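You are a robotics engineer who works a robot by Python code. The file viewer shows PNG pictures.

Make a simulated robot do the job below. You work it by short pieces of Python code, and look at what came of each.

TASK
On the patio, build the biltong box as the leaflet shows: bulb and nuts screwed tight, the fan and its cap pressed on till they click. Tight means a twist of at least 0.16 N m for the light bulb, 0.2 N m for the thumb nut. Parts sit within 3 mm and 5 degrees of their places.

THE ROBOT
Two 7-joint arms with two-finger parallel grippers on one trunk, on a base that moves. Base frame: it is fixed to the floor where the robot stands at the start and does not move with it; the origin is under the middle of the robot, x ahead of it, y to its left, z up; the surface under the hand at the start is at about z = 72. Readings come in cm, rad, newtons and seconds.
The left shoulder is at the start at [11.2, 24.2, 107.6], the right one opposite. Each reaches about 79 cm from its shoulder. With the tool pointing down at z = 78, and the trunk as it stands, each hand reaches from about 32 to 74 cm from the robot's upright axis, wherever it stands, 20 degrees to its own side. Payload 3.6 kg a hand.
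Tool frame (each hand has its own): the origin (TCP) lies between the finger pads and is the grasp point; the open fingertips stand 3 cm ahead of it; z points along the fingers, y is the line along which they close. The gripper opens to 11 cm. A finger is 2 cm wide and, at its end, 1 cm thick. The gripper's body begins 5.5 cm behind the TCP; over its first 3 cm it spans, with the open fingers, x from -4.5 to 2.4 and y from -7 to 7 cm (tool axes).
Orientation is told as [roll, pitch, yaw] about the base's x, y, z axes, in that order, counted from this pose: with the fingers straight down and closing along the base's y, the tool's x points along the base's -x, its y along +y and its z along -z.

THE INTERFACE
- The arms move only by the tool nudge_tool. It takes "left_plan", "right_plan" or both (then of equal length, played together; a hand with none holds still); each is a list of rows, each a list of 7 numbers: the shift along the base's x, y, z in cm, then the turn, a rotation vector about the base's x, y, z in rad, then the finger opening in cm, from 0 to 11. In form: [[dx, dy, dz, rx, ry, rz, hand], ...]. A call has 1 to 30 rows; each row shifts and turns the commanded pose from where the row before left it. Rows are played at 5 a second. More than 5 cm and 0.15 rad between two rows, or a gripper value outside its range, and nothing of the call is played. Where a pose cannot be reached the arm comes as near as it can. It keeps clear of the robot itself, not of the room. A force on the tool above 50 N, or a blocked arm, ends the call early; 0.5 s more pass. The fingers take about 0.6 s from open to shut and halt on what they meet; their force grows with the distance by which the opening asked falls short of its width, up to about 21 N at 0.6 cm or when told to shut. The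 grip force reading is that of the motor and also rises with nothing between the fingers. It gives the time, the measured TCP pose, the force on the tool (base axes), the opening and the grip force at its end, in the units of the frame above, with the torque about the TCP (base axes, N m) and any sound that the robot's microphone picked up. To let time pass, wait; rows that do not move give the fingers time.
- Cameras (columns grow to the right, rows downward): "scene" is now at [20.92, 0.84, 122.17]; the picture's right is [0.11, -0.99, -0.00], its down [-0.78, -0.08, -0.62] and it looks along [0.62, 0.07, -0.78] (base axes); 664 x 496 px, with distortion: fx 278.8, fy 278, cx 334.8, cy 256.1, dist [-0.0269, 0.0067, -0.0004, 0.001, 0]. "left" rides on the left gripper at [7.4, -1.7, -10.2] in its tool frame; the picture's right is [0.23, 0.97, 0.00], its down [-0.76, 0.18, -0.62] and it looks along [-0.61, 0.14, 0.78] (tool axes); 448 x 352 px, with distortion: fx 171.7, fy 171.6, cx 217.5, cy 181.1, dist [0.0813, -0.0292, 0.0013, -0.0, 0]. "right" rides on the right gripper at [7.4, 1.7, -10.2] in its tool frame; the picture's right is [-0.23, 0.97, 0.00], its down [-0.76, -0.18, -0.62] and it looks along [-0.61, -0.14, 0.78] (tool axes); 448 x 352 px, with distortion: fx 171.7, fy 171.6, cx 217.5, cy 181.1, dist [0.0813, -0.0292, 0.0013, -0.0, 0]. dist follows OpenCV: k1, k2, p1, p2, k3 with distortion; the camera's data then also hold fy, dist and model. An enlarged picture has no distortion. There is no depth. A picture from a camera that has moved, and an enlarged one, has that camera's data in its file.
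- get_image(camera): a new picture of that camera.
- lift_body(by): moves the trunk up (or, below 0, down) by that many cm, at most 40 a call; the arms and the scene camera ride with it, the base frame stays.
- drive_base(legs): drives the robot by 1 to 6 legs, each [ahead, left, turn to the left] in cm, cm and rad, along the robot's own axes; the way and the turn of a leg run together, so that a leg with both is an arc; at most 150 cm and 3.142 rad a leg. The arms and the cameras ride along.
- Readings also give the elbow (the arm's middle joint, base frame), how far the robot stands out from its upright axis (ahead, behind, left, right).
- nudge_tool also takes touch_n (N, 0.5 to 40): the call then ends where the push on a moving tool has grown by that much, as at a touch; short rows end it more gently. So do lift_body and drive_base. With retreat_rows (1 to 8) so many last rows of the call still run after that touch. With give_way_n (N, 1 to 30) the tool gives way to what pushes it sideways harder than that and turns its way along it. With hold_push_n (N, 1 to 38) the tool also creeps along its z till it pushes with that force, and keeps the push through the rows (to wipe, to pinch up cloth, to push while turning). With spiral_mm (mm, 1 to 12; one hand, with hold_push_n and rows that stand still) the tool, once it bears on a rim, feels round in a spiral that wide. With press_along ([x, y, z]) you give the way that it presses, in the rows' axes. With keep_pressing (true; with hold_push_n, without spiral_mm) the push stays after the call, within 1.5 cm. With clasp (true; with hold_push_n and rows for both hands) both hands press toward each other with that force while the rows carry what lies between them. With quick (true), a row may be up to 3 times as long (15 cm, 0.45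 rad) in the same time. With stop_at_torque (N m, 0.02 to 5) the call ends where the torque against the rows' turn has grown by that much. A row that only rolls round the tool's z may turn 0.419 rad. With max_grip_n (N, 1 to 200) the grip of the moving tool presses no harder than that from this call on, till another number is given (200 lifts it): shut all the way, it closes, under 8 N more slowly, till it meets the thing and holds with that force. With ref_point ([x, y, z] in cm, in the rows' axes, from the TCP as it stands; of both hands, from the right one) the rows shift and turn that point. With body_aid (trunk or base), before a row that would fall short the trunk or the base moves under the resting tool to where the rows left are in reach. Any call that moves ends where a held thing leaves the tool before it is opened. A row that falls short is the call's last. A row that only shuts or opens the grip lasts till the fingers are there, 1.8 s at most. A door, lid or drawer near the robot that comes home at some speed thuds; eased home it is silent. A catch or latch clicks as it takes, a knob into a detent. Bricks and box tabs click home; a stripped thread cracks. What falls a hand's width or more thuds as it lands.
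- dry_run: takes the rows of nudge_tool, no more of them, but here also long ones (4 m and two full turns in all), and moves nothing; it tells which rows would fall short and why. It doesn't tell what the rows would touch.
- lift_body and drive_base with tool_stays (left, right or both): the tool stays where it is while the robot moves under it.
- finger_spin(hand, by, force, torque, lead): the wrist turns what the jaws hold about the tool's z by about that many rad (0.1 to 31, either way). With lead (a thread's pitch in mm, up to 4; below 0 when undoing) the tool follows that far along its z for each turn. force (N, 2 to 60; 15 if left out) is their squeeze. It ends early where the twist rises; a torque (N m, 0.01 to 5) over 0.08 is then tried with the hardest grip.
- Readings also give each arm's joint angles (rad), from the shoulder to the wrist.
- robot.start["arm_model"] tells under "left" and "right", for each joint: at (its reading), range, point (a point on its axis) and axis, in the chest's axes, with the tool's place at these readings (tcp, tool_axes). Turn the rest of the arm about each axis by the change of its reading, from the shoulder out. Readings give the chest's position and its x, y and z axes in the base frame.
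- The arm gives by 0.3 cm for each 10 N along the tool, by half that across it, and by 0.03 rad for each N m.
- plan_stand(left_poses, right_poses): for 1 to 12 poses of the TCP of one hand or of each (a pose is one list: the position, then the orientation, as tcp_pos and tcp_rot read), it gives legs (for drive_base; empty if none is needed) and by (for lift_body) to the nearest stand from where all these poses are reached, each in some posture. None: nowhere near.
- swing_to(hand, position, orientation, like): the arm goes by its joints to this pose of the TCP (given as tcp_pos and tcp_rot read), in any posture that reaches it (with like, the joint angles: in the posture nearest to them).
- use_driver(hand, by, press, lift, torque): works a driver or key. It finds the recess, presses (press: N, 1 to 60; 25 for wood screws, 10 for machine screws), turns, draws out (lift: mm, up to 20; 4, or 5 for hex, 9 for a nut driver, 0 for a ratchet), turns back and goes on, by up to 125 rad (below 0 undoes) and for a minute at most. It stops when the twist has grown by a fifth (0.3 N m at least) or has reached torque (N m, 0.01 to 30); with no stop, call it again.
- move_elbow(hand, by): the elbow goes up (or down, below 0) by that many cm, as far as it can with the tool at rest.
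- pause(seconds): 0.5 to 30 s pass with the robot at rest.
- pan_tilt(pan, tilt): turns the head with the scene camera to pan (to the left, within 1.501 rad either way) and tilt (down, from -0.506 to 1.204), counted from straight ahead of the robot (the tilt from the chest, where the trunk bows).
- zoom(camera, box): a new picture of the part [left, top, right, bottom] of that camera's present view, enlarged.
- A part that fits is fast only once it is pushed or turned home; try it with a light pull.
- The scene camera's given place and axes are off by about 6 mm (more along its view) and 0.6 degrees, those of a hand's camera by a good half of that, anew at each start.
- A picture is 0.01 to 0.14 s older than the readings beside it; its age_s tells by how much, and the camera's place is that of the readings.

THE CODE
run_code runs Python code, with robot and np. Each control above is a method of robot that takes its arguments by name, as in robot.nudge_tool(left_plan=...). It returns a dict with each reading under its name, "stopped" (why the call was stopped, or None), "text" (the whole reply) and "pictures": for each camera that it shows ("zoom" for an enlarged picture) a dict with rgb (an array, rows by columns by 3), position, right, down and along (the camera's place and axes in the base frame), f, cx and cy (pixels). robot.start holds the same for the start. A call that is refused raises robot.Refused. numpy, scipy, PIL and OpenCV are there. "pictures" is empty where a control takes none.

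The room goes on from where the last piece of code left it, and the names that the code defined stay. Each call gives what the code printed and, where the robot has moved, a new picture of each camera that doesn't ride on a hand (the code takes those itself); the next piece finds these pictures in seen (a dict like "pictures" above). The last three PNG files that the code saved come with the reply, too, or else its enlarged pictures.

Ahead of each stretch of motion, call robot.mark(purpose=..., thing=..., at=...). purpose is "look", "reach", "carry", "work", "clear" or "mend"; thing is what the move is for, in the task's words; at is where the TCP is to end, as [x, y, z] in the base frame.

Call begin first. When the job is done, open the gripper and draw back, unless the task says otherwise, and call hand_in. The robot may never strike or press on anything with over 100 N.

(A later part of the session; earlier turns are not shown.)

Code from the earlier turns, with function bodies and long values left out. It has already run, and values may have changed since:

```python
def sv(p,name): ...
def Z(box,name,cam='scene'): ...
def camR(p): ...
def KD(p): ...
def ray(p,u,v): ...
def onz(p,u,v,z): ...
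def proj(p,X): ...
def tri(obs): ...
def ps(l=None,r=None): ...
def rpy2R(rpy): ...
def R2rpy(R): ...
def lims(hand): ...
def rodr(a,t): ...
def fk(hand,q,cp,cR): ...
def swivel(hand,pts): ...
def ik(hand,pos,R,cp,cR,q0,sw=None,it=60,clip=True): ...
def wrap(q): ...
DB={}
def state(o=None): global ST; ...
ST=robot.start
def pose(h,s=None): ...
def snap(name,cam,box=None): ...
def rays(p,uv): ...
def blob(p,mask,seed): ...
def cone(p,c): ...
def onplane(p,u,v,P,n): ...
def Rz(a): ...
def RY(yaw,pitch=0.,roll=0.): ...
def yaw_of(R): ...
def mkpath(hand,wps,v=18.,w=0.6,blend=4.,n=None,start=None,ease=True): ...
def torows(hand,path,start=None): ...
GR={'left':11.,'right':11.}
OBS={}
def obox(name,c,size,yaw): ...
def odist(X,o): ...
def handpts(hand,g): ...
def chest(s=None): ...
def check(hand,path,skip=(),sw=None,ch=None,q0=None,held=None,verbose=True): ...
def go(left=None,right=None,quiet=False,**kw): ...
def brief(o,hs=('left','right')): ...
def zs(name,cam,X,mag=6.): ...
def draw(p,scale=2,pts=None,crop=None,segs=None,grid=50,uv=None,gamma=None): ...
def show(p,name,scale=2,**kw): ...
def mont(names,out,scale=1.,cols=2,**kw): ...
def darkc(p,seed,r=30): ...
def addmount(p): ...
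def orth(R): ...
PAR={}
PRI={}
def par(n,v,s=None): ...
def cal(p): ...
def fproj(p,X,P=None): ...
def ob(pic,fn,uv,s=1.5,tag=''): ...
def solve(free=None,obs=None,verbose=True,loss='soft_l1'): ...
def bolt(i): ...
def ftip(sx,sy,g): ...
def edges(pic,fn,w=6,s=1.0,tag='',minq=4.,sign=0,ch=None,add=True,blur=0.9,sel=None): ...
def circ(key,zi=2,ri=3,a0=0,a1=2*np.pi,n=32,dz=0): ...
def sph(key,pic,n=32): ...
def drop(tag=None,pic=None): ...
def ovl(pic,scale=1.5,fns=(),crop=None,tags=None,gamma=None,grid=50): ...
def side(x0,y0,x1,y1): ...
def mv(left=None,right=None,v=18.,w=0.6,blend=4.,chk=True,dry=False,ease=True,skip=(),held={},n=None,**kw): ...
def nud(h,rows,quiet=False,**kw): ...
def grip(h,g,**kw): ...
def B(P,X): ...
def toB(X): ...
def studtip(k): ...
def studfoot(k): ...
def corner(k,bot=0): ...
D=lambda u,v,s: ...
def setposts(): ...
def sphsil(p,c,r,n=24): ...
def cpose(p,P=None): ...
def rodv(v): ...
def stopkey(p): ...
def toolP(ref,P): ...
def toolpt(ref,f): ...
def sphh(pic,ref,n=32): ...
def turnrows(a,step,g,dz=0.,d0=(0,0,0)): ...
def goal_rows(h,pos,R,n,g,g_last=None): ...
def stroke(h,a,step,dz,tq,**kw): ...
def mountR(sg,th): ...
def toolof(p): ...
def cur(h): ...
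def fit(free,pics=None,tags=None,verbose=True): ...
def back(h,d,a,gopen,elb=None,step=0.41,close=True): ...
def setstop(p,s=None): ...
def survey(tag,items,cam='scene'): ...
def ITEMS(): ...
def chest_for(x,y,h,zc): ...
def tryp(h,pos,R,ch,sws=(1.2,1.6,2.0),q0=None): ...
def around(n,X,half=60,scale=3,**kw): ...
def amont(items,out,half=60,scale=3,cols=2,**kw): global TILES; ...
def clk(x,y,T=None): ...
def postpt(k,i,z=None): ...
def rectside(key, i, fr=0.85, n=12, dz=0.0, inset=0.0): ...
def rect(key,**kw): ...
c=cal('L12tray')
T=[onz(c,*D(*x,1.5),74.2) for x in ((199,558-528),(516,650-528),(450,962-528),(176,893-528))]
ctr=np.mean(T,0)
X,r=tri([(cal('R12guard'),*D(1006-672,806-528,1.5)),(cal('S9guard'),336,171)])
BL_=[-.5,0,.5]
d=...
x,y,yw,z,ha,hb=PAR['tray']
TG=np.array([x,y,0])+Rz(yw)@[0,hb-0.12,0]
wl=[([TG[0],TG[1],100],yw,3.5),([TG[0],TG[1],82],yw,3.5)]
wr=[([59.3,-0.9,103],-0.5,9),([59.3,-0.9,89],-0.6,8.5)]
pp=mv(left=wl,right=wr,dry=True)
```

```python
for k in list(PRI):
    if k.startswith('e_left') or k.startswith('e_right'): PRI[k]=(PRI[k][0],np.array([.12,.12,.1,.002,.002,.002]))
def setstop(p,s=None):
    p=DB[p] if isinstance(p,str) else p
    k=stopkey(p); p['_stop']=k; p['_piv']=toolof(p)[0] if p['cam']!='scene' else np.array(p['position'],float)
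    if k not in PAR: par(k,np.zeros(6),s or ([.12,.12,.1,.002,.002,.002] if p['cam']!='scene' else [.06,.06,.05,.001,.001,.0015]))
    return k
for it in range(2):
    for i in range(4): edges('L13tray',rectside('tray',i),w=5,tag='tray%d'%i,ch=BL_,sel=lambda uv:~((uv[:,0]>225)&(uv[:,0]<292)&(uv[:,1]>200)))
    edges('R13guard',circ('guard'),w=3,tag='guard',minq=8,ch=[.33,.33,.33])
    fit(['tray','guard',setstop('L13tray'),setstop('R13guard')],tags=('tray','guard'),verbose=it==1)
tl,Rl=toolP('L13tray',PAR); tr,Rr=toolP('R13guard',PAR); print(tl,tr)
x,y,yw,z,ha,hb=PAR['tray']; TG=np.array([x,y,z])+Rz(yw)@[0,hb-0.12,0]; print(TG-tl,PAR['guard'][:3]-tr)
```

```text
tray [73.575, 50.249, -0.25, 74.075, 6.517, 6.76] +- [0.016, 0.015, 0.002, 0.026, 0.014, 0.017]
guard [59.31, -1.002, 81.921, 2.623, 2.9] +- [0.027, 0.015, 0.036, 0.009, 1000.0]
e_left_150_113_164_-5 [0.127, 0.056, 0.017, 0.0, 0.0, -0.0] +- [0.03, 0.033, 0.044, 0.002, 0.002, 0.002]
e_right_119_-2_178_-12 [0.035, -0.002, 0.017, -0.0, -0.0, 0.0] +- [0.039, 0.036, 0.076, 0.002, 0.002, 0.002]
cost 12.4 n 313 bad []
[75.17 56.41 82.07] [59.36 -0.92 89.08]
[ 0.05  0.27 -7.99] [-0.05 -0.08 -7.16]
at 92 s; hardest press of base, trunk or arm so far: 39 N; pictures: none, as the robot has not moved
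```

```python
def rel(h,d,R=None,ref=None):
    """waypoint given as a shift from the present pose"""
    t,R0=cur(h); return t+np.array(d,float)
wl=[(rel('left',[0.05,0.27,-3]),yw,3),(rel('left',[0.05,0.27,-7.99+1.87]),yw,2.5)]
wr=[(rel('right',[-0.05,-0.08,-7.16-0.5]),-0.6,7.5)]
o=mv(left=wl,right=wr,v=10)
o=robot.nudge_tool(left_plan=[[0,0,0,0,0,0,0]],right_plan=[[0,0,0,0,0,0,0]],max_grip_n=200); state(o); GR.update(left=0,right=0); brief(o)
zs('L14tray','left',PAR['tray'][[0,1,3]],1.3); zs('R14guard','right',PAR['guard'][:3],1.6); setstop('L14tray'); setstop('R14guard')
mont([ovl('L14tray',1.3,rect('tray',fr=1)),ovl('R14guard',1.3,[circ('guard')])],'z1.png')
```

```text
left 7 rows; ik err 0.000 margin [1.54 0.93 0.77 0.82 0.94 1.53 2.41] {'fingers': (13.8, 'BL', 0), 'body': (11.1, 'BL', 0), 'cam': (12.6, 'BL', 0), 'wrist': (10.9, 'BL', 0), 'forearm': (11.8, 'BL', 6), 'upper': (17.6, 'FLs', 6)}
right 7 rows; ik err 0.000 margin [1.45 1.34 0.75 0.47 0.48 1.35 1.12] {'fingers': (2.9, 'wood', 0), 'body': (2.5, 'wood', 0), 'cam': (3.1, 'FR', 6), 'wrist': (2.3, 'wood', 4), 'forearm': (1.8, 'wood', 6), 'upper': (9.8, 'glass', 6)}
t 93.5 stopped: None {}
  left [75.15, 56.82, 75.87] [-0.006, 0.002, -0.245] F [-2.0, -0.3, -0.3] T [0.01, 0.01, 0.0] gap 2.51 0.0 elb [50.87, 62.66, 109.95] q [ 1.31  0.53 -1.81  0.86  1.93 -1.21  0.43]
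  right [59.31, -0.9, 81.41] [0.0, -0.002, -0.605] F [-0.4, 0.4, 0.5] T [-0.04, 0.02, 0.0] gap 7.56 0.0 elb [45.15, -22.72, 113.34] q [ 1.36  0.94 -1.84  1.91 -2.35  1.35 -1.82]
  TEXT: left joints allow a turn about the tool's z of: [3.491, -2.618] | right joints allow a turn about the tool's z of: [5.236, -1.396] | hardest press of base, trunk or arm so far: 39 N | stops so far: 1
   true left [75.16 56.97 75.98] [-0.005, 0.002, -0.244]
   true right [59.22 -1.14 81.32] [0.002, -0.001, -0.606]
t 94.9 stopped: None {}
  left [75.18, 56.78, 75.97] [-0.004, 0.002, -0.246] F [-0.1, 0.8, 0.8] T [0.01, 0.0, -0.04] gap 0.24 21.1 elb [50.99, 62.45, 109.62] q [ 1.31  0.53 -1.81  0.85  1.93 -1.21  0.43]
  right [59.33, -0.92, 81.43] [0.0, -0.002, -0.605] F [1.1, 1.5, 0.4] T [-0.02, -0.05, 0.01] gap 5.64 21.4 elb [45.15, -22.72, 113.34] q [ 1.36  0.94 -1.84  1.91 -2.35  1.35 -1.82]
  TEXT: left joints allow a turn about the tool's z of: [3.491, -2.618] | right joints allow a turn about the tool's z of: [5.236, -1.396] | hardest press of base, trunk or arm so far: 39 N | stops so far: 1
at 95 s; hardest press of base, trunk or arm so far: 39 N; pictures: scene, z1.png
```

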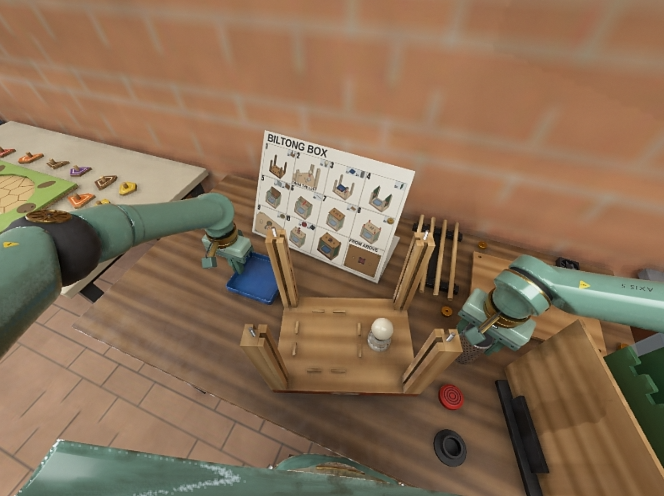

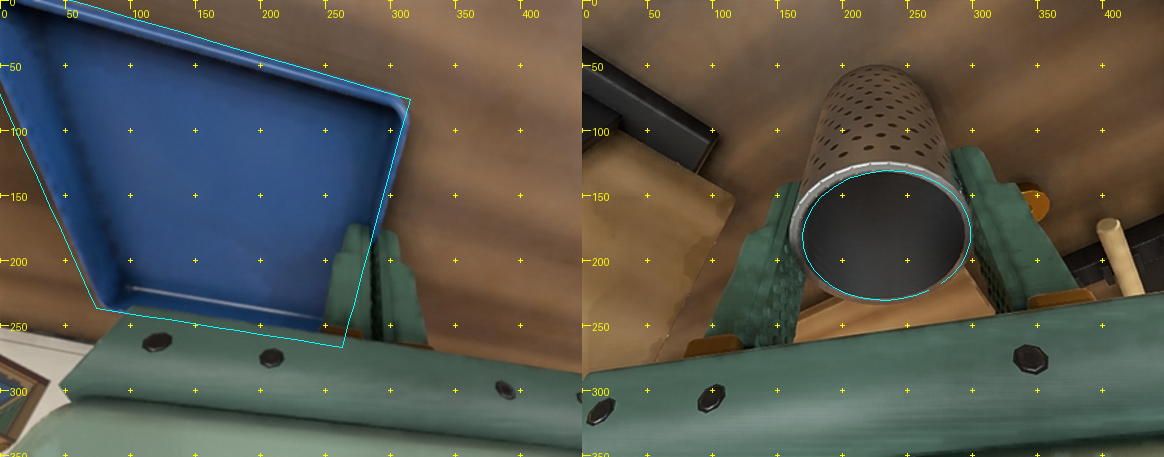

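```python
HT=np.array([[x,y,z] for x in np.linspace(-6.5,6.5,7) for y in np.linspace(-13.4,0.1,7) for z in (1.9,4.2)])
HG=np.array([[2.9*np.cos(a),2.9*np.sin(a),z] for a in np.linspace(0,6.28,12) for z in (-0.5,3,6,9.3)])
BYAW=PAR['box'][2]; TP=B(PAR,[0,4.21-6.64,0]); print(TP)
t,_=cur('left'); tr,_=cur('right')
wl=[([t[0],t[1],106],None,None),([68,43,109.5],-1.3,None),([TP[0]+1,TP[1]+1,108],-2.9,None),([TP[0],TP[1],100],BYAW-np.pi,None),([TP[0],TP[1]+0.3,85],BYAW-np.pi,None)]
wr=[([tr[0],tr[1],100],None,None),([tr[0],tr[1]-1,104],None,None)]
pp=mv(left=wl,right=wr,dry=True,held={'left':HT,'right':HG},v=20,w=0.65)
check('left',pp['left']+[(TP+[0,0,3.9],RY(BYAW-np.pi),1.2)],sw=1.2,held=HT,skip=('bulb',))
```

```text
[58.24 23.41 74.37]
left 37 rows; ik err 0.000 margin [0.87 0.49 0.54 0.71 0.44 1.1  1.92] {'fingers': (1.7, 'bulb', 35), 'body': (5.0, 'FR', 33), 'cam': (8.8, 'BR', 34), 'wrist': (6.1, 'BR', 35), 'forearm': (8.2, 'BLs', 36), 'upper': (14.2, 'FLs', 36), 'held': (1.1, 'FL', 30)}
right 37 rows; ik err 0.000 margin [0.87 1.34 0.59 0.36 0.51 1.15 0.98] {'fingers': (6.6, 'wood', 27), 'body': (2.6, 'wood', 0), 'cam': (3.2, 'FR', 14), 'wrist': (2.1, 'wood', 0), 'forearm': (1.8, 'wood', 0), 'upper': (10.5, 'glass', 0), 'held': (4.3, 'wood', 36)}
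every row is in reach
left 38 rows; ik err 0.000 margin [1.44 0.55 1.   0.71 0.33 0.28 1.84] {'fingers': (5.3, 'BLs', 19), 'body': (4.9, 'FR', 37), 'cam': (8.6, 'BR', 37), 'wrist': (5.9, 'FR', 37), 'forearm': (-0.2, 'FL', 37), 'upper': (5.8, 'FL', 37), 'held': (1.1, 'FL', 30)}
at 95 s; hardest press of base, trunk or arm so far: 39 N; pictures: scene
```

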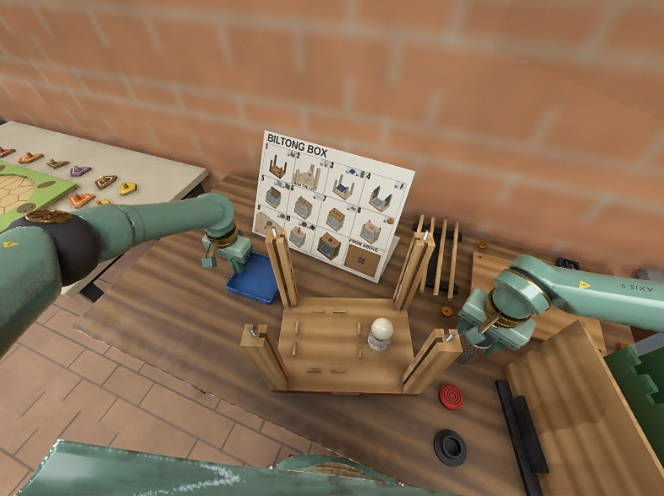

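```python
robot.mark(purpose='carry',thing='tray',at=[58.2,23.4,78.3])
wl=[([t[0],t[1],106],None,None),([68,43,109.5],-1.3,None),([TP[0]+0.5,TP[1]-1.5,109],-3.0,None),([TP[0]+0.1,TP[1]-1.5,95],BYAW-np.pi,None),([TP[0],TP[1]+0.2,89],BYAW-np.pi,None),([TP[0],TP[1]+0.2,83],BYAW-np.pi,None)]
pp=mv(left=wl,right=wr,held={'left':HT,'right':HG},v=20,w=0.65)
snap('L15','left'); zs('L15tray','left',B(PAR,[0,4.2,3]),1.15); zs('S15tray','scene',B(PAR,[0,4.2,3]),5); setstop('L15tray'); setstop('S15tray')
mont([ovl('L15tray',1.5),ovl('S15tray',1.1)],'z1.png')
```

```text
left 38 rows; ik err 0.000 margin [0.87 0.48 0.51 0.73 0.44 1.1  1.9 ] {'fingers': (1.6, 'bulb', 35), 'body': (4.0, 'bulb', 37), 'cam': (8.3, 'BR', 33), 'wrist': (6.1, 'BR', 37), 'forearm': (7.1, 'FL', 37), 'upper': (13.1, 'FLs', 37), 'held': (1.2, 'BL', 37)}
right 38 rows; ik err 0.000 margin [0.87 1.34 0.59 0.36 0.51 1.15 0.98] {'fingers': (6.6, 'wood', 28), 'body': (2.6, 'wood', 0), 'cam': (3.2, 'FR', 15), 'wrist': (2.1, 'wood', 0), 'forearm': (1.8, 'wood', 0), 'upper': (10.5, 'glass', 0), 'held': (4.3, 'wood', 36)}
t 104.2 stopped: None {}
  left [58.38, 23.56, 82.86] [0.002, -0.006, -3.051] F [0.4, -0.7, -0.9] T [-0.1, 0.01, 0.01] gap 0.24 21.2 elb [50.28, 51.62, 102.58] q [ 1.06  0.16 -1.44  1.6   1.58 -1.94 -1.04]
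  right [59.12, -1.86, 104.09] [-0.001, -0.002, -0.605] F [0.0, 0.2, -0.5] T [0.02, 0.01, -0.03] gap 5.64 20.7 elb [42.48, -25.69, 123.54] q [ 1.86  1.09 -1.7   2.15 -2.1   1.88 -2.08]
  TEXT: left joints allow a turn about the tool's z of: [1.92, -4.014] | right joints allow a turn about the tool's z of: [5.585, -0.873] | hardest press of base, trunk or arm so far: 39 N | stops so far: 1
   true left [58.19 23.48 82.87] [0.002, -0.004, -3.049]
   true right [ 59.29  -1.93 103.9 ] [-0.0, -0.0, -0.606]
at 104 s; hardest press of base, trunk or arm so far: 39 N; pictures: scene, z1.png
```

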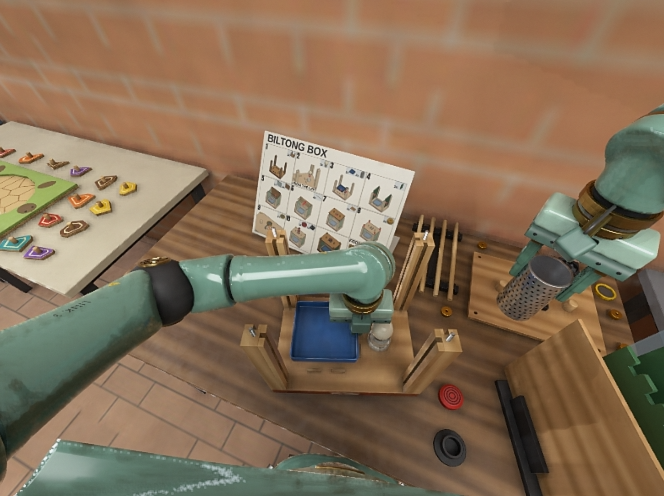

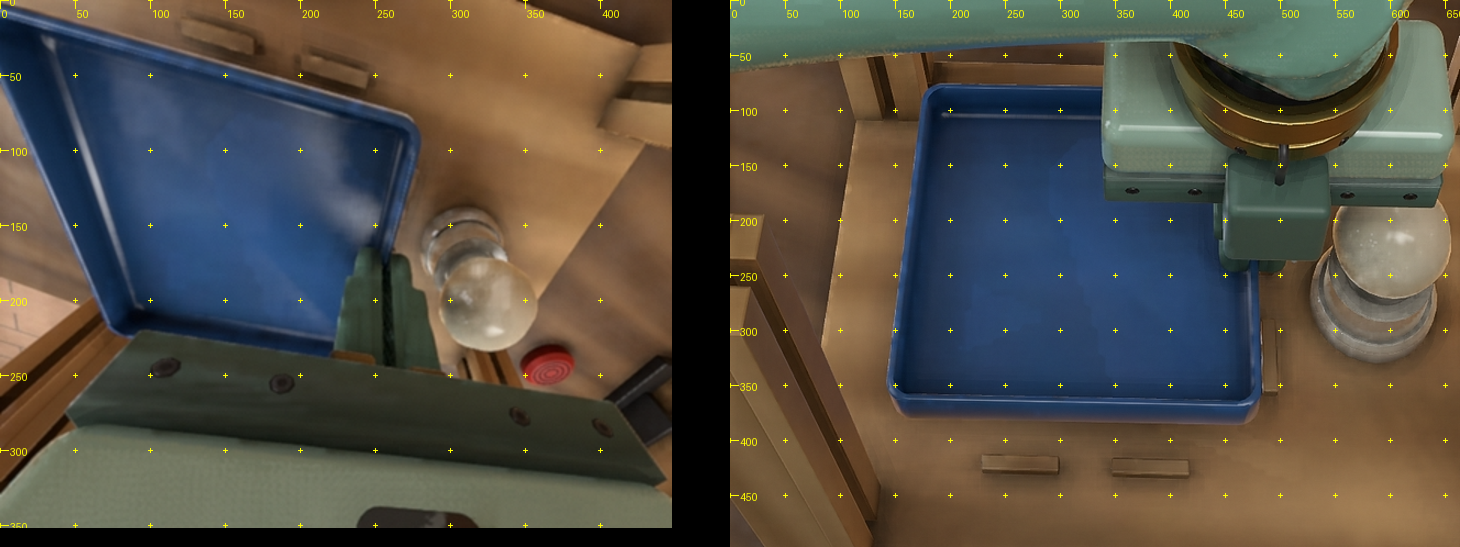

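```python
def body(key,L):
    L=np.array(L,float)
    return lambda P:P[key][:3]+L@(Rz(P[key][5])@rodv(np.array([P[key][3],P[key][4],0.]))).T
def seg(a,b,n=12): return np.linspace(np.array(a,float),np.array(b,float),n)
def rsegs(ha,hb,z=0,fr=.85,n=14): return [seg([ha,-hb*fr,z],[ha,hb*fr,z],n),seg([ha*fr,hb,z],[-ha*fr,hb,z],n),seg([-ha,hb*fr,z],[-ha,-hb*fr,z],n),seg([-ha*fr,-hb,z],[ha*fr,-hb,z],n)]
par('trayh',[*B(PAR,[0,4.3,0])[:2],81.0,0,0,BYAW],[1,1,1,.05,.05,.05]); TS=rsegs(6.517,6.76); TB=rsegs(6.45,6.7,-1.85)
# tabs
par('tab',[6.97,7.235,4.21,0.5,0.25,1.0,4.0],[.1,.1,.1,.1,.05,.1,.1])
def tabc(side,sg,end):
    def fn(P):
        ta,tb,b0,h,w,e0,e1=P['tab']; e=sg*(e0 if end==0 else e1)
        return B(P,{'F':[-ta,b0+e,h],'B':[ta,b0+e,h],'L':[e,b0+tb,h],'R':[e,b0-tb,h]}[side])
    return fn
for n,L in (('S9tabs',[('B',1,1,(291,116)),('B',1,0,(358,117)),('B',-1,0,(405,118)),('F',1,1,(184,375)),('F',1,0,(259,376)),('F',-1,0,(315,377)),('F',-1,1,(391,378)),('L',1,1,(194,164)),('L',1,0,(173,214)),('L',-1,0,(154,254)),('L',-1,1,(129,310)),('R',-1,0,(509,260)),('R',-1,1,(495,317))]),
            ('L9tabs',[('F',1,1,(33,62)),('F',1,0,(98,117)),('F',-1,0,(137,150)),('F',-1,1,(186,190)),('R',-1,1,(256,201)),('R',-1,0,(289,169)),('R',1,0,(314,147)),('R',1,1,(353,108))]),
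            ('S15tray',[('F',1,1,(228,418)),('F',1,0,(298,420)),('F',-1,0,(347,422)),('F',-1,1,(417,423)),('R',-1,0,(489,291)),('R',-1,1,(490,356))]),
            ('L15tray',[('B',1,1,(122,21)),('B',1,0,(170,32)),('B',-1,0,(202,41)),('B',-1,1,(246,52))])):
    setstop(n)
    for s,sg,e,uv in L: ob(n,tabc(s,sg,e),uv,1.5,'tab')
for it in range(3):
    w=9 if it==0 else 4
    for i in (0,1,3): edges('L15tray',body('trayh',TS[i]),w=w,tag='th%d'%i,ch=BL_,sel=lambda uv:(uv[:,1]<160)|((uv[:,0]<100)&(uv[:,1]<205)))
    for i in (0,1): edges('S15tray',body('trayh',TS[i]),w=w,tag='th%d'%i,ch=BL_,sel=lambda uv:(uv[:,0]<330))
    edges('S15tray',body('trayh',TB[2]),w=w,tag='th2',ch=BL_)
    fit(['trayh','tab',setstop('L15tray'),setstop('L9tabs'),setstop('S15tray')],tags=('th','tab','F','B'),verbose=it==2)
print('tray in box',toB(PAR['trayh'][:3]),PAR['trayh'][5]-BYAW,'tool',toB(toolP('L15tray',PAR)[0]))
mont([ovl('L15tray',1.3,[body('trayh',s) for s in TS],grid=0),ovl('S15tray',.92,[body('trayh',s) for s in TS],grid=0)],'z1.png')
def armclear(h):
    t,R,pts,ax=fk(h,ST[h+'_joint angles'],*chest()); X=np.vstack([np.linspace(pts[3],pts[4],12),np.linspace(pts[4],pts[5],20)])
    d={k:round(float(odist(X,o).min()),1) for k,o in OBS.items()}; k=min(d,key=d.get); print(h,'forearm axis to',k,d[k],'swivel %.2f'%swivel(h,pts),'elbow',pts[3]); return d[k]
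armclear('left')
```

```text
e_scene_17_13_68_12_1 [0.015, -0.017, 0.022, 0.0, 0.0, 0.0] +- [0.02, 0.028, 0.018, 0.001, 0.001, 0.0]
e_left_116_47_166_-61 [0.128, 0.099, 0.043, 0.001, 0.0, -0.0] +- [0.038, 0.036, 0.082, 0.002, 0.002, 0.002]
trayh [57.574, 30.141, 80.928, 0.002, 0.025, 0.095] +- [0.033, 0.028, 0.095, 0.011, 0.007, 0.003]
tab [6.907, 7.185, 4.038, 0.882, 0.25, 1.04, 3.953] +- [0.021, 0.023, 0.017, 0.026, 0.05, 0.019, 0.02]
e_left_117_37_165_-48 [0.047, -0.093, 0.04, -0.0, -0.0, -0.001] +- [0.048, 0.038, 0.072, 0.002, 0.002, 0.002]
cost 40.1 n 354 bad [('L12BL', 'BL0', 1.9), ('L15tray', 'tab', 2.7)]
tray in box [-0.07  4.34  6.56] 0.007018434498119203 tool [ 0.09 -2.26  8.54]
left forearm axis to FL 6.4 swivel 1.10 elbow [ 50.43  51.43 102.8 ]
at 104 s; hardest press of base, trunk or arm so far: 39 N; pictures: z1.png
```

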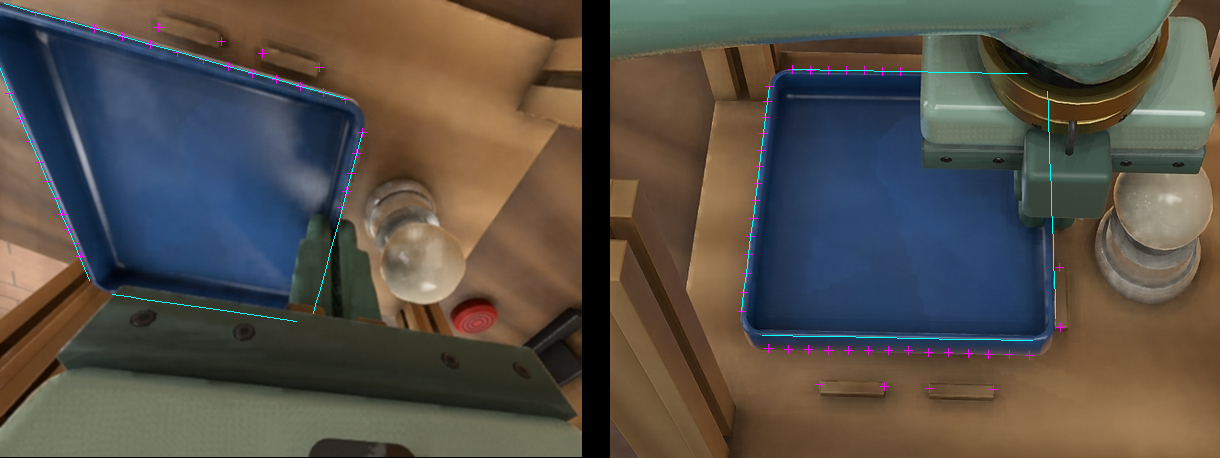

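```python
zs('S15tabs','scene',B(PAR,[-5,2.5,1]),6); zs('L15tabs','left',B(PAR,[7,4,0.5]),3.5); setstop('S15tabs'); setstop('L15tabs')
for n in ('S12base','L11base','L10a','R12base'): setstop(n)
def tabtop(side,sg):
    def fn(P):
        ta,tb,b0,h,w,e0,e1=P['tab']; e=np.array([e0,e1,e1,e0,e0])*sg; o=np.array([w,w,-w,-w,w]); z=h+0*e
        return B(P,{'F':np.c_[-ta+o,b0+e,z],'B':np.c_[ta+o,b0+e,z],'L':np.c_[e,b0+tb+o,z],'R':np.c_[e,b0-tb+o,z]}[side])
    return fn
TT=[tabtop(s,g) for s in 'FBLR' for g in(1,-1)]
mont([ovl('S15tabs',1.2,TT+[body('trayh',s) for s in TS],grid=0,tags='x'),ovl('L15tabs',1.6,TT,grid=0,tags='x')],'z1.png')
amont([(n,B(PAR,[0,4,0]),dict(segs=[f(PAR) for f in TT])) for n in ('S12base','L11base')],'z2.png',165,2.2)
```

```text
at 104 s; hardest press of base, trunk or arm so far: 39 N; pictures: z1.png, z2.png
```

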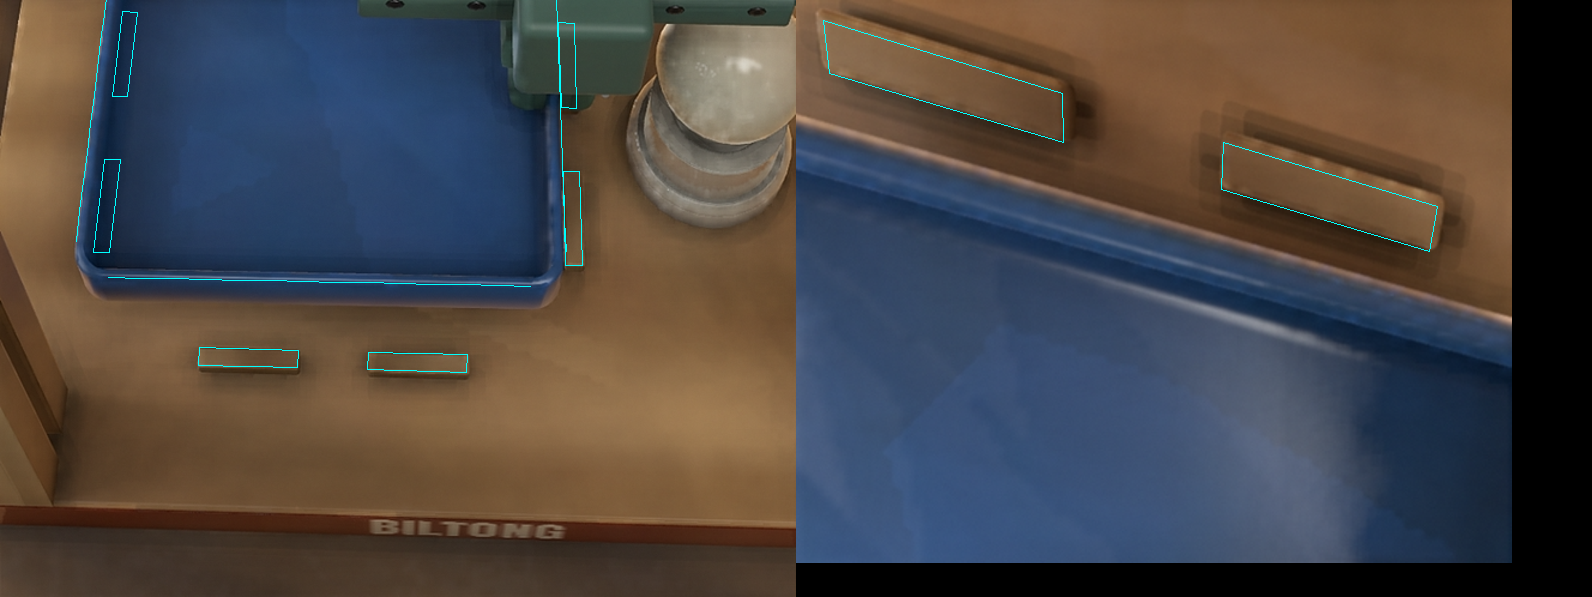

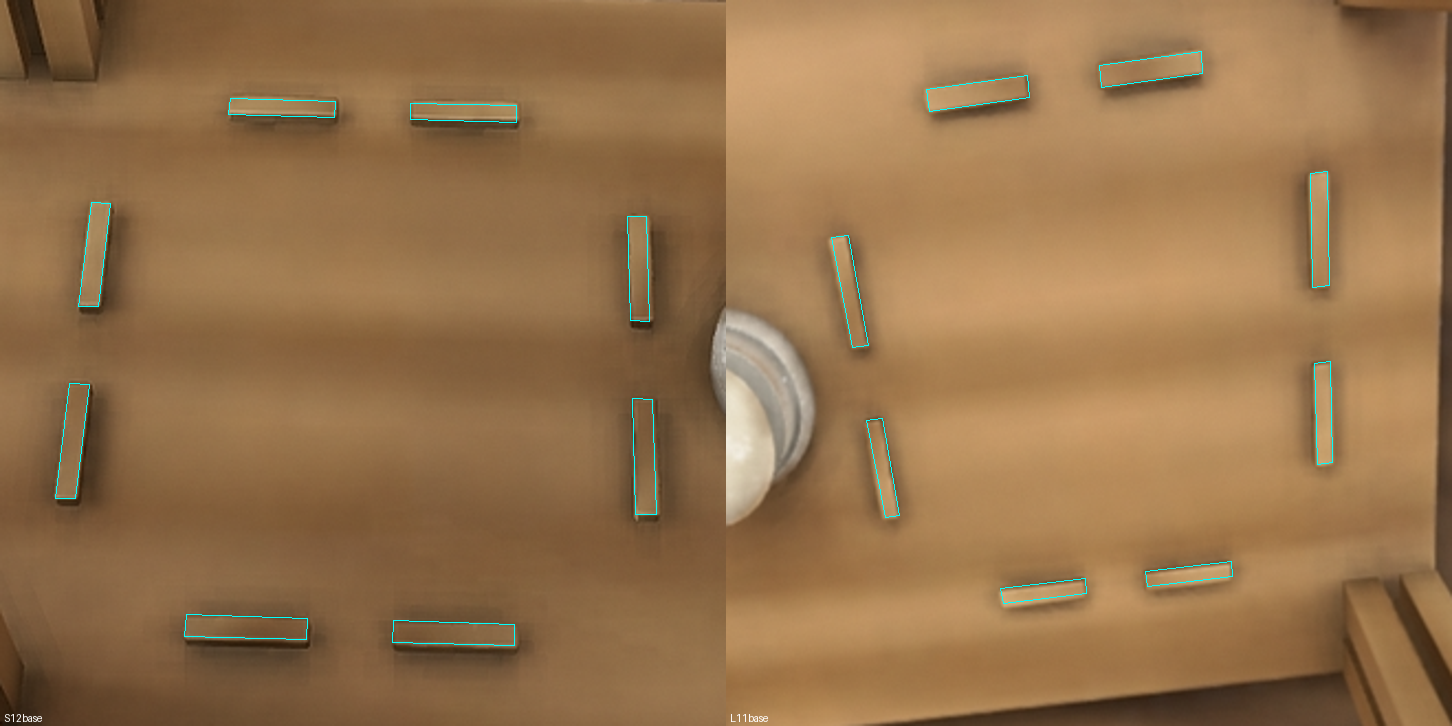

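```python
drop('tab','L15tray')
for s,sg,e,uv in [('B',1,1,(15.5,28.5)),('B',1,0,(169,70)),('B',-1,0,(266,101.5)),('B',-1,1,(402,140))]: ob('L15tabs',tabc(s,sg,e),uv,1.5,'tab')
PRI['trayh']=(PAR['trayh']*[1,1,1,0,0,1],np.array([1,1,1,.03,.01,.05]))
drop('th2','S15tray')
for it in range(2):
    edges('L15tabs',body('trayh',rsegs(6.517,6.76,n=30)[0]),w=10,tag='th0',ch=BL_)
    edges('S15tabs',body('trayh',TS[1]),w=4,tag='th1',ch=BL_); edges('S15tabs',body('trayh',rsegs(6.517,6.76,n=24)[3]),w=4,tag='th3',ch=BL_,sel=lambda uv:uv[:,1]>100)
    fit(['trayh',setstop('L15tray')],tags=('th','tab'),verbose=it==1)
tb_=toB(PAR['trayh'][:3]); print('tray in box',tb_,PAR['trayh'][5]-BYAW,'tool',toB(toolP('L15tray',PAR)[0]))
robot.mark(purpose='carry',thing='tray',at=[58.2,23.3,78.4])
state(robot.move_elbow(hand='left',by=9)); armclear('left')
```

```text
e_left_116_47_166_-61 [0.075, 0.122, -0.051, 0.0, -0.0, -0.001] +- [0.023, 0.023, 0.055, 0.002, 0.002, 0.002]
trayh [57.549, 30.164, 80.764, 0.01, 0.004, 0.093] +- [0.018, 0.015, 0.057, 0.012, 0.006, 0.002]
cost 17.1 n 157 bad []
tray in box [-0.09  4.36  6.39] 0.004961285358731082 tool [ 0.04 -2.24  8.45]
left forearm axis to BL 9.7 swivel 1.61 elbow [ 54.92  50.66 111.32]
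at 105 s; hardest press of base, trunk or arm so far: 39 N; pictures: scene
```

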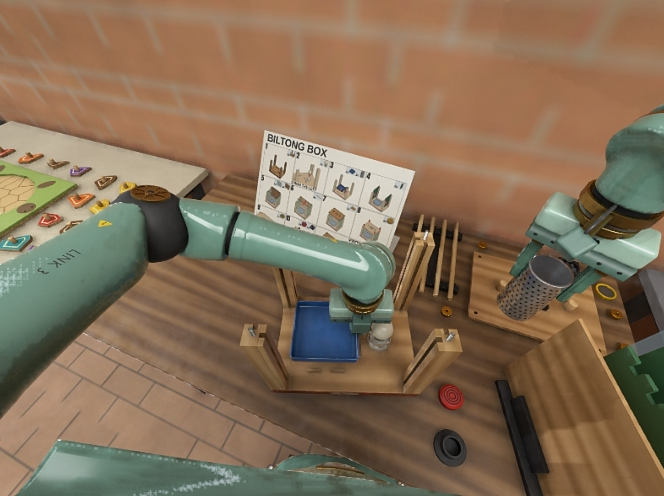

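```python
d=Rz(BYAW)@[0.07,-0.31,0]
rows=[[d[0]/2,d[1]/2,-0.8,0,0,-0.002,0],[d[0]/2,d[1]/2,-1.2,0,0,-0.002,0],[0,0,-0.8,0,0,0,0]]+[[0,0,-0.3,0,0,0,0]]*6
o=nud('left',rows,touch_n=3.5); print(cur('left')[0]); armclear('left')
zs('S16tray','scene',B(PAR,[0,3,1]),5); zs('L16tray','left',B(PAR,[4,2,1]),1.3)
mont([ovl('S16tray',1.1,TT,grid=0),ovl('L16tray',1.5,TT,grid=0)],'z1.png')
```

```text
t 108.1 stopped: stopped in row 9 (left hand): the force on the tool changed by as much as was asked; the commanded pose now lies on the row's line, as far along as the tool got {}
  left [58.54, 23.23, 78.68] [-0.001, -0.005, -3.057] F [-0.7, -0.1, -0.1] T [-0.03, -0.03, 0.03] gap 0.24 20.8 elb [53.98, 49.51, 108.78] q [ 1.32  0.1  -1.88  1.49  1.62 -1.44 -1.15]
  TEXT: left joints allow a turn about the tool's z of: [1.745, -4.189] | hardest press of base, trunk or arm so far: 39 N | stops so far: 1 | stopped in row 9 (left hand): the force on the tool changed by as much as was asked; the commanded pose now lies on the row's line, as far along as the tool got
[58.36 23.19 78.79]
left forearm axis to BL 8.1 swivel 1.57 elbow [ 53.93  49.7  108.61]
at 108 s; hardest press of base, trunk or arm so far: 39 N; pictures: scene, z1.png
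```

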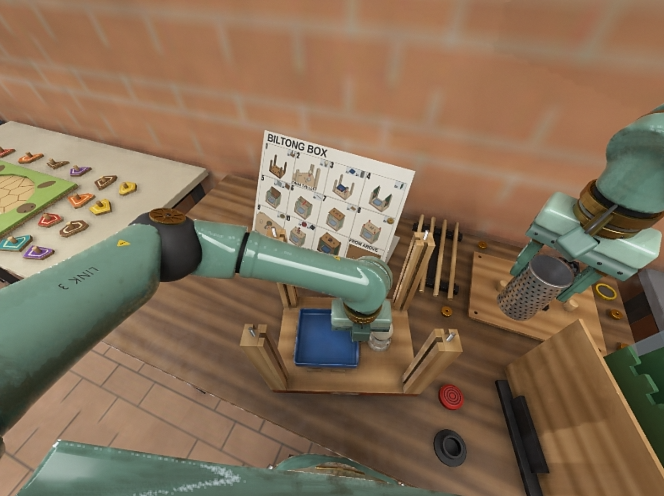

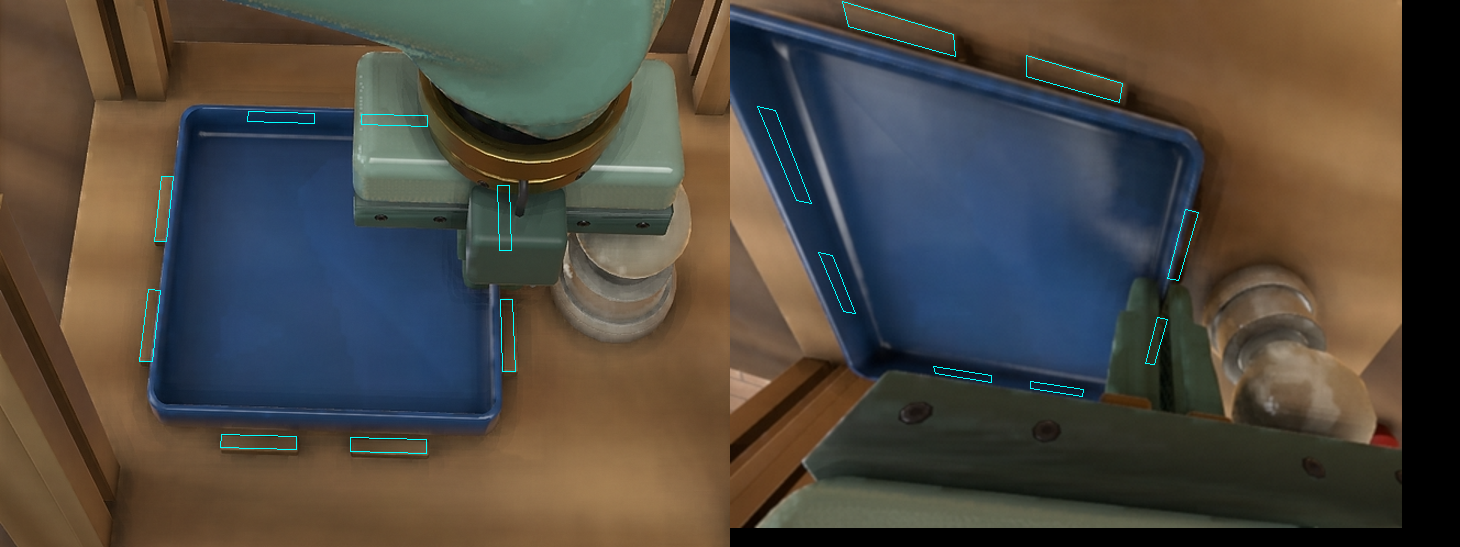

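```python
robot.mark(purpose='clear',thing='tray',at=[53,60,110])
o=grip('left',1.2)
t,_=cur('left')
o=mv(left=[([t[0],t[1],83],None,1.2),([t[0],t[1]+1.5,92],None,2),([57.5,29,106.5],-2.5,3)],v=20)
zs('S17tray','scene',B(PAR,[0,3,1]),5); zs('L17tray','left',B(PAR,[0,0,3]),2.3); setstop('L17tray')
mont([ovl('S17tray',1.0,TT,grid=0),ovl('L17tray',1.4,TT,grid=0)],'z1.png')
```

```text
t 108.8 stopped: None {}
  left [58.52, 23.36, 78.7] [-0.001, -0.005, -3.057] F [0.0, 0.9, 0.6] T [0.01, 0.0, 0.03] gap 1.24 0.0 elb [54.1, 49.59, 108.94] q [ 1.32  0.1  -1.88  1.48  1.62 -1.44 -1.15]
  TEXT: left joints allow a turn about the tool's z of: [1.745, -4.189] | hardest press of base, trunk or arm so far: 39 N | stops so far: 1
left 11 rows; ik err 0.000 margin [1.19 0.51 0.7  0.55 0.53 0.87 1.87] {'fingers': (0.9, 'bulb', 1), 'body': (0.5, 'bulb', 0), 'cam': (6.0, 'bulb', 0), 'wrist': (3.9, 'bulb', 0), 'forearm': (3.6, 'FL', 0), 'upper': (9.1, 'FLs', 0)}
t 111.6 stopped: None {}
  left [57.61, 28.68, 106.48] [0.001, 0.0, -2.499] F [0.9, 0.8, -0.4] T [0.01, -0.02, -0.04] gap 2.91 0.0 elb [54.25, 57.34, 129.62] q [ 2.01  0.35 -1.76  1.96  2.32 -1.67 -0.44]
  TEXT: left joints allow a turn about the tool's z of: [3.316, -4.189] | hardest press of base, trunk or arm so far: 39 N | stops so far: 1
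   true left [ 57.34  28.72 106.47] [-0.0, -0.0, -2.497]
at 112 s; hardest press of base, trunk or arm so far: 39 N; pictures: scene, z1.png
```

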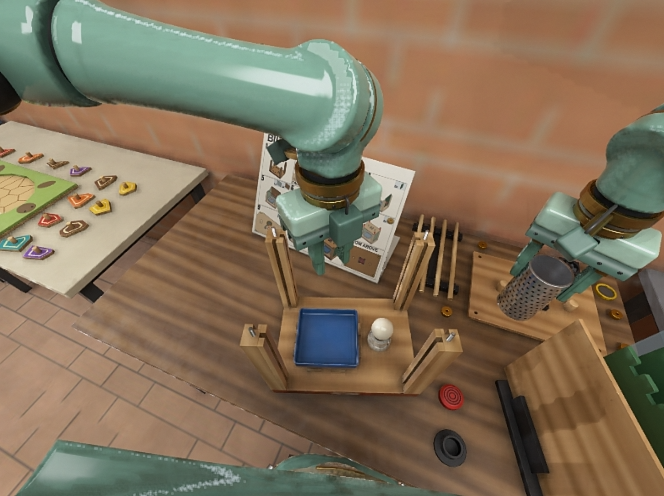

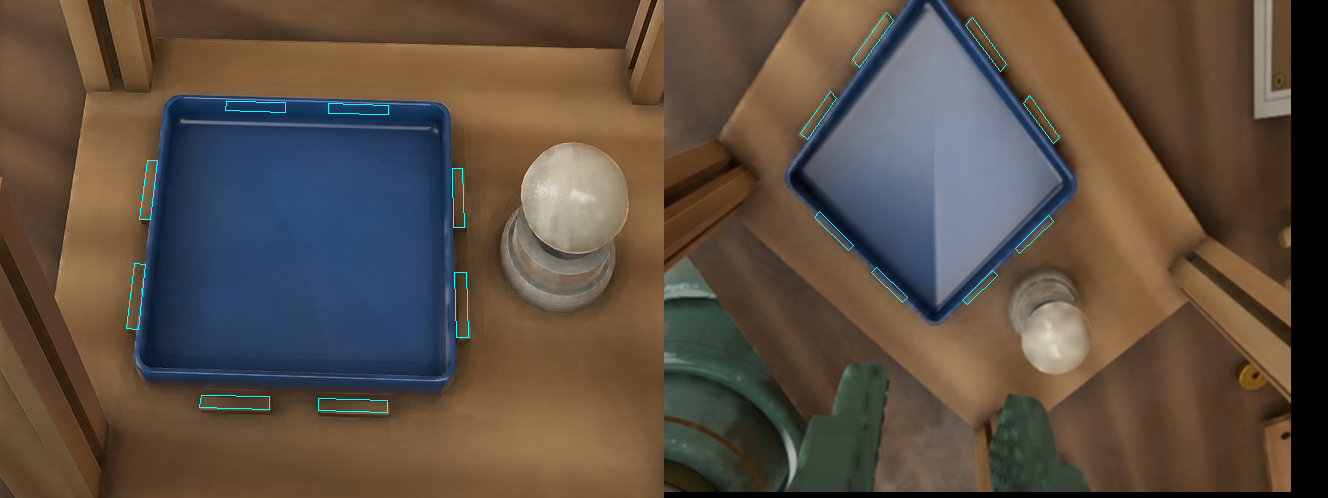

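```python
robot.mark(purpose='carry',thing='bulb guard',at=[58.7,18.4,84])
obox('tray',B(PAR,[0,4.05,1.1]),[13,13.5,2],BYAW)
wl=[([57,50,109],-2.0,6),([56,63,110],-1.5,8)]
wr=[([59.2,6,104],-0.6,None),([58.72,18.42,103],-0.6,None),([58.72,18.42,95],-0.6,None)]
o=mv(left=wl,right=wr,held={'right':HG},v=18)
armclear('right')
zs('S18g','scene',[58.7,18.4,85],5); zs('R18g','right',[58.7,18.4,86],2.2); zs('L18g','left',[58.7,18.4,85],5)
for n in ('S18g','R18g','L18g'): setstop(n)
t,R=toolof('R18g'); par('gh',[*(t+[0,0,0.5]),0,0,0],[.3,.3,.3,.02,.02,1e-3])
def cpts(r,z,n=32,a0=0,a1=2*np.pi): A=np.linspace(a0,a1,n); return np.c_[r*np.cos(A),r*np.sin(A),z+0*A]
par('bulbS',[58.72,18.43,81.15,2.229],[.1,.1,.2,.01])
mont([ovl(n,s,[body('gh',cpts(2.62,0)),body('gh',cpts(2.9,-9.7)),sph('bulbS',n)],grid=0) for n,s in (('S18g',1),('R18g',1.3),('L18g',1.3))],'z1.png',cols=3)
```

```text
left 13 rows; ik err 0.310 margin [0.   0.77 0.   0.32 0.42 1.14 2.57] {'fingers': (6.7, 'BLs', 4), 'body': (11.8, 'FLs', 2), 'cam': (14.5, 'BLs', 0), 'wrist': (16.1, 'BLs', 3), 'forearm': (22.2, 'BLs', 3), 'upper': (23.4, 'FLs', 0)}
right 13 rows; ik err 0.000 margin [1.11 0.85 0.85 0.36 0.63 0.98 0.94] {'fingers': (6.1, 'FR', 5), 'body': (3.3, 'FR', 12), 'cam': (9.1, 'FR', 12), 'wrist': (7.0, 'BR', 12), 'forearm': (11.1, 'FRs', 12), 'upper': (15.3, 'wood', 12), 'held': (2.2, 'bulb', 12)}
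t 114.6 stopped: None {}
  left [56.14, 63.06, 109.91] [-0.001, 0.005, -1.502] F [0.0, 0.1, 0.5] T [-0.05, -0.01, -0.01] gap 7.97 0.1 elb [32.53, 79.15, 124.9] q [ 2.31  1.38 -1.98  2.1   2.48 -2.09 -0.09]
  right [58.65, 18.44, 95.01] [-0.002, -0.002, -0.6] F [1.2, -0.8, -0.9] T [-0.01, -0.01, 0.01] gap 5.63 21.0 elb [54.62, -10.14, 117.99] q [ 1.61  0.44 -1.71  1.97 -2.24  1.73 -1.53]
  TEXT: left joints allow a turn about the tool's z of: [2.967, -3.142] | right joints allow a turn about the tool's z of: [4.887, -1.571] | hardest press of base, trunk or arm so far: 39 N | stops so far: 1
   true left [ 56.14  63.12 110.01] [-0.001, 0.005, -1.502]
   true right [58.62 18.37 94.83] [0.0, -0.001, -0.598]
right forearm axis to FRs 16.0 swivel 1.61 elbow [ 54.92  -9.88 118.06]
at 115 s; hardest press of base, trunk or arm so far: 39 N; pictures: scene, z1.png
```

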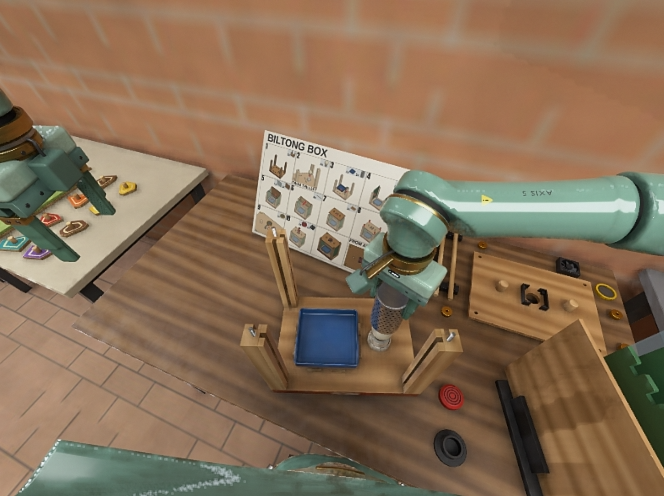

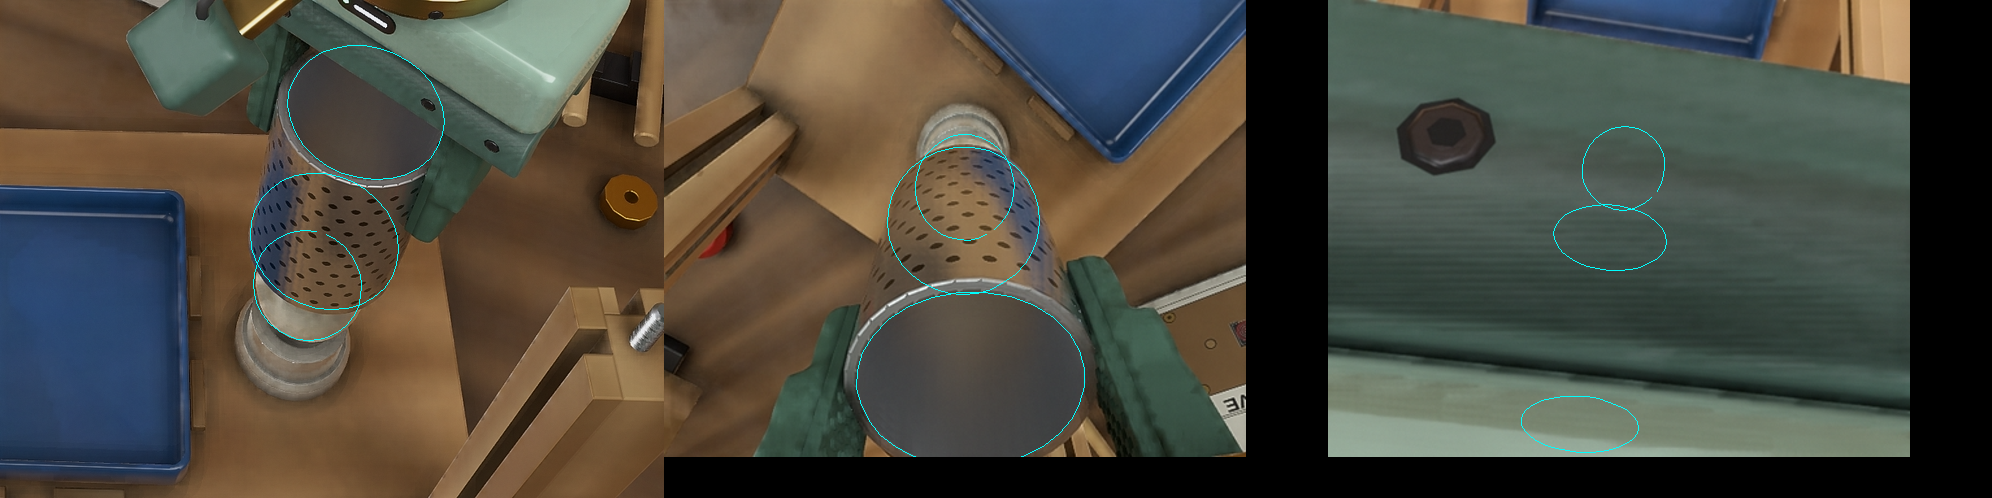

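```python
rows=[[0.04,0.02,-0.5,0,0,0,0],[0.04,0.02,-1,0,0,0,0]]+[[0,0,-2,0,0,0,0]]*4+[[0,0,-0.4,0,0,0,0]]*5
o=nud('right',rows,touch_n=4); print(cur('right')[0]); armclear('right')
zs('S19g','scene',[58.7,18.4,79],5); zs('R19g','right',[58.7,18.4,79],2.2)
PAR['gh'][:3]=[58.71,18.4,84.35]
mont([ovl(n,s,[body('gh',cpts(2.62,0)),body('gh',cpts(2.9,-9.75))],grid=0) for n,s in (('S19g',.9),('R19g',1.25))],'z1.png')
```

```text
t 120.0 stopped: stopped in row 11 (right hand): the force on the tool changed by as much as was asked; the commanded pose now lies on the row's line, as far along as the tool got {}
  right [58.81, 18.49, 84.22] [-0.003, -0.002, -0.598] F [-0.3, -0.2, -1.6] T [-0.02, 0.0, 0.02] gap 5.63 21.4 elb [53.77, -8.56, 111.47] q [ 1.4   0.4  -1.8   1.81 -2.39  1.57 -1.51]
  TEXT: right joints allow a turn about the tool's z of: [4.887, -1.745] | hardest press of base, trunk or arm so far: 39 N | stops so far: 1 | stopped in row 11 (right hand): the force on the tool changed by as much as was asked; the commanded pose now lies on the row's line, as far along as the tool got
[58.67 18.43 84.21]
right forearm axis to FR 9.0 swivel 1.59 elbow [ 54.05  -8.76 111.56]
at 120 s; hardest press of base, trunk or arm so far: 39 N; pictures: scene, z1.png
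```

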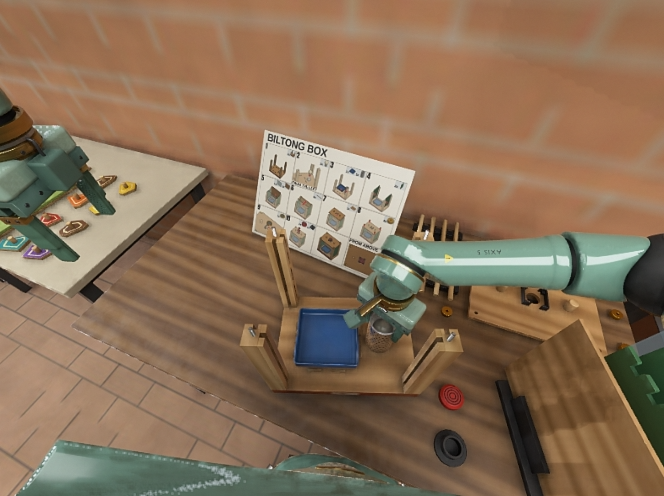

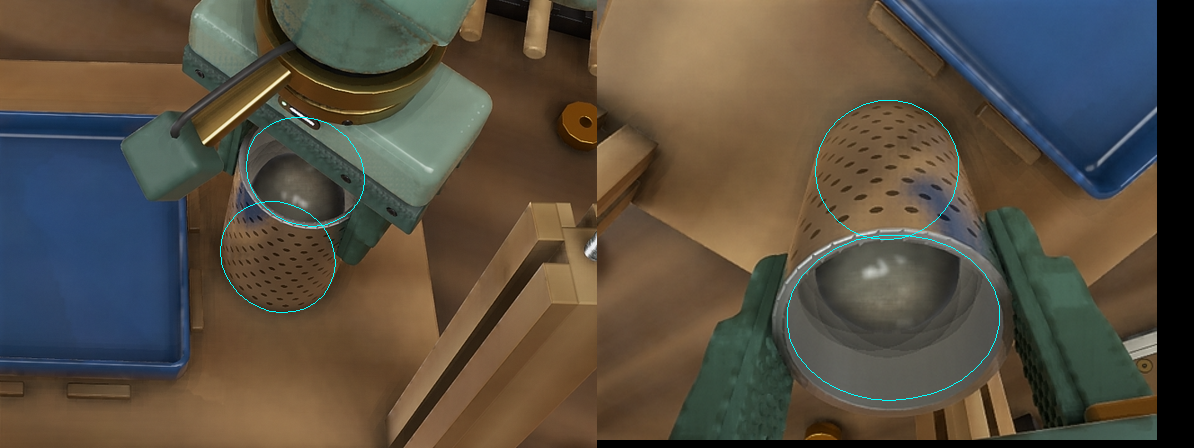

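```python
for k in range(4):
    o=nud('right',[[0,0,-0.12,0,0,0,0],[0,0,0,0,0,0,0],[0,0,0,0,0,0,0]],quiet=True); print(o['right_tcp_pos'],o['right_wrist_force'],[v for k_,v in o.items() if 'mean' in k_])
    if o['right_wrist_force'][2]>1.0: break
print(o['text'])
```

```text
[58.78, 18.47, 84.2] [0.9, -0.4, 3.4] [[0.08, -0.06, -0.4], [0.4, -1.15, 3.26]]
clock: 120.7
left_tcp_pos: [56.15, 63.03, 109.9]
left_tcp_rot: [-0.001, 0.006, -1.504]
left_wrist_force: [0.2, -0.4, -0.2]
left_mean force: [0.08, -0.06, -0.4]
left_ft_torque: [-0.03, 0.03, -0.03]
left_finger_gap: 7.97
left_grasp_force: 0.0
left_joint angles: [2.314, 1.381, -1.976, 2.101, 2.478, -2.091, -0.091]
left_elbow: [32.44, 79.49, 124.83]
right_tcp_pos: [58.78, 18.47, 84.2]
right_tcp_rot: [0.0, -0.004, -0.6]
right_wrist_force: [0.9, -0.4, 3.4]
right_mean force: [0.4, -1.15, 3.26]
right_ft_torque: [0.0, -0.03, 0.01]
right_finger_gap: 5.63
right_grasp_force: 21.2
right_joint angles: [1.401, 0.405, -1.803, 1.815, -2.395, 1.564, -1.504]
right_elbow: [53.98, -8.67, 111.79]
right joints allow a turn about the tool's z of: [4.887, -1.745]
trunk travel left (down, up): [-32.5, 43.9]
robot x, y, heading: [18.89, 24.85, 0.009]
stands out: [45.7, 31.7, 61.2, 40.1]
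chest position: [23.49, 24.77, 121.19]
chest axes: [[0.9919, 0.0085, -0.1267], [-0.0086, 1.0, -0.0001], [0.1267, 0.0012, 0.9919]]
head pan, tilt: [0.106, 0.897]
hardest press of base, trunk or arm so far: 39 N
stops so far: 1
at 121 s; hardest press of base, trunk or arm so far: 39 N; pictures: scene
```

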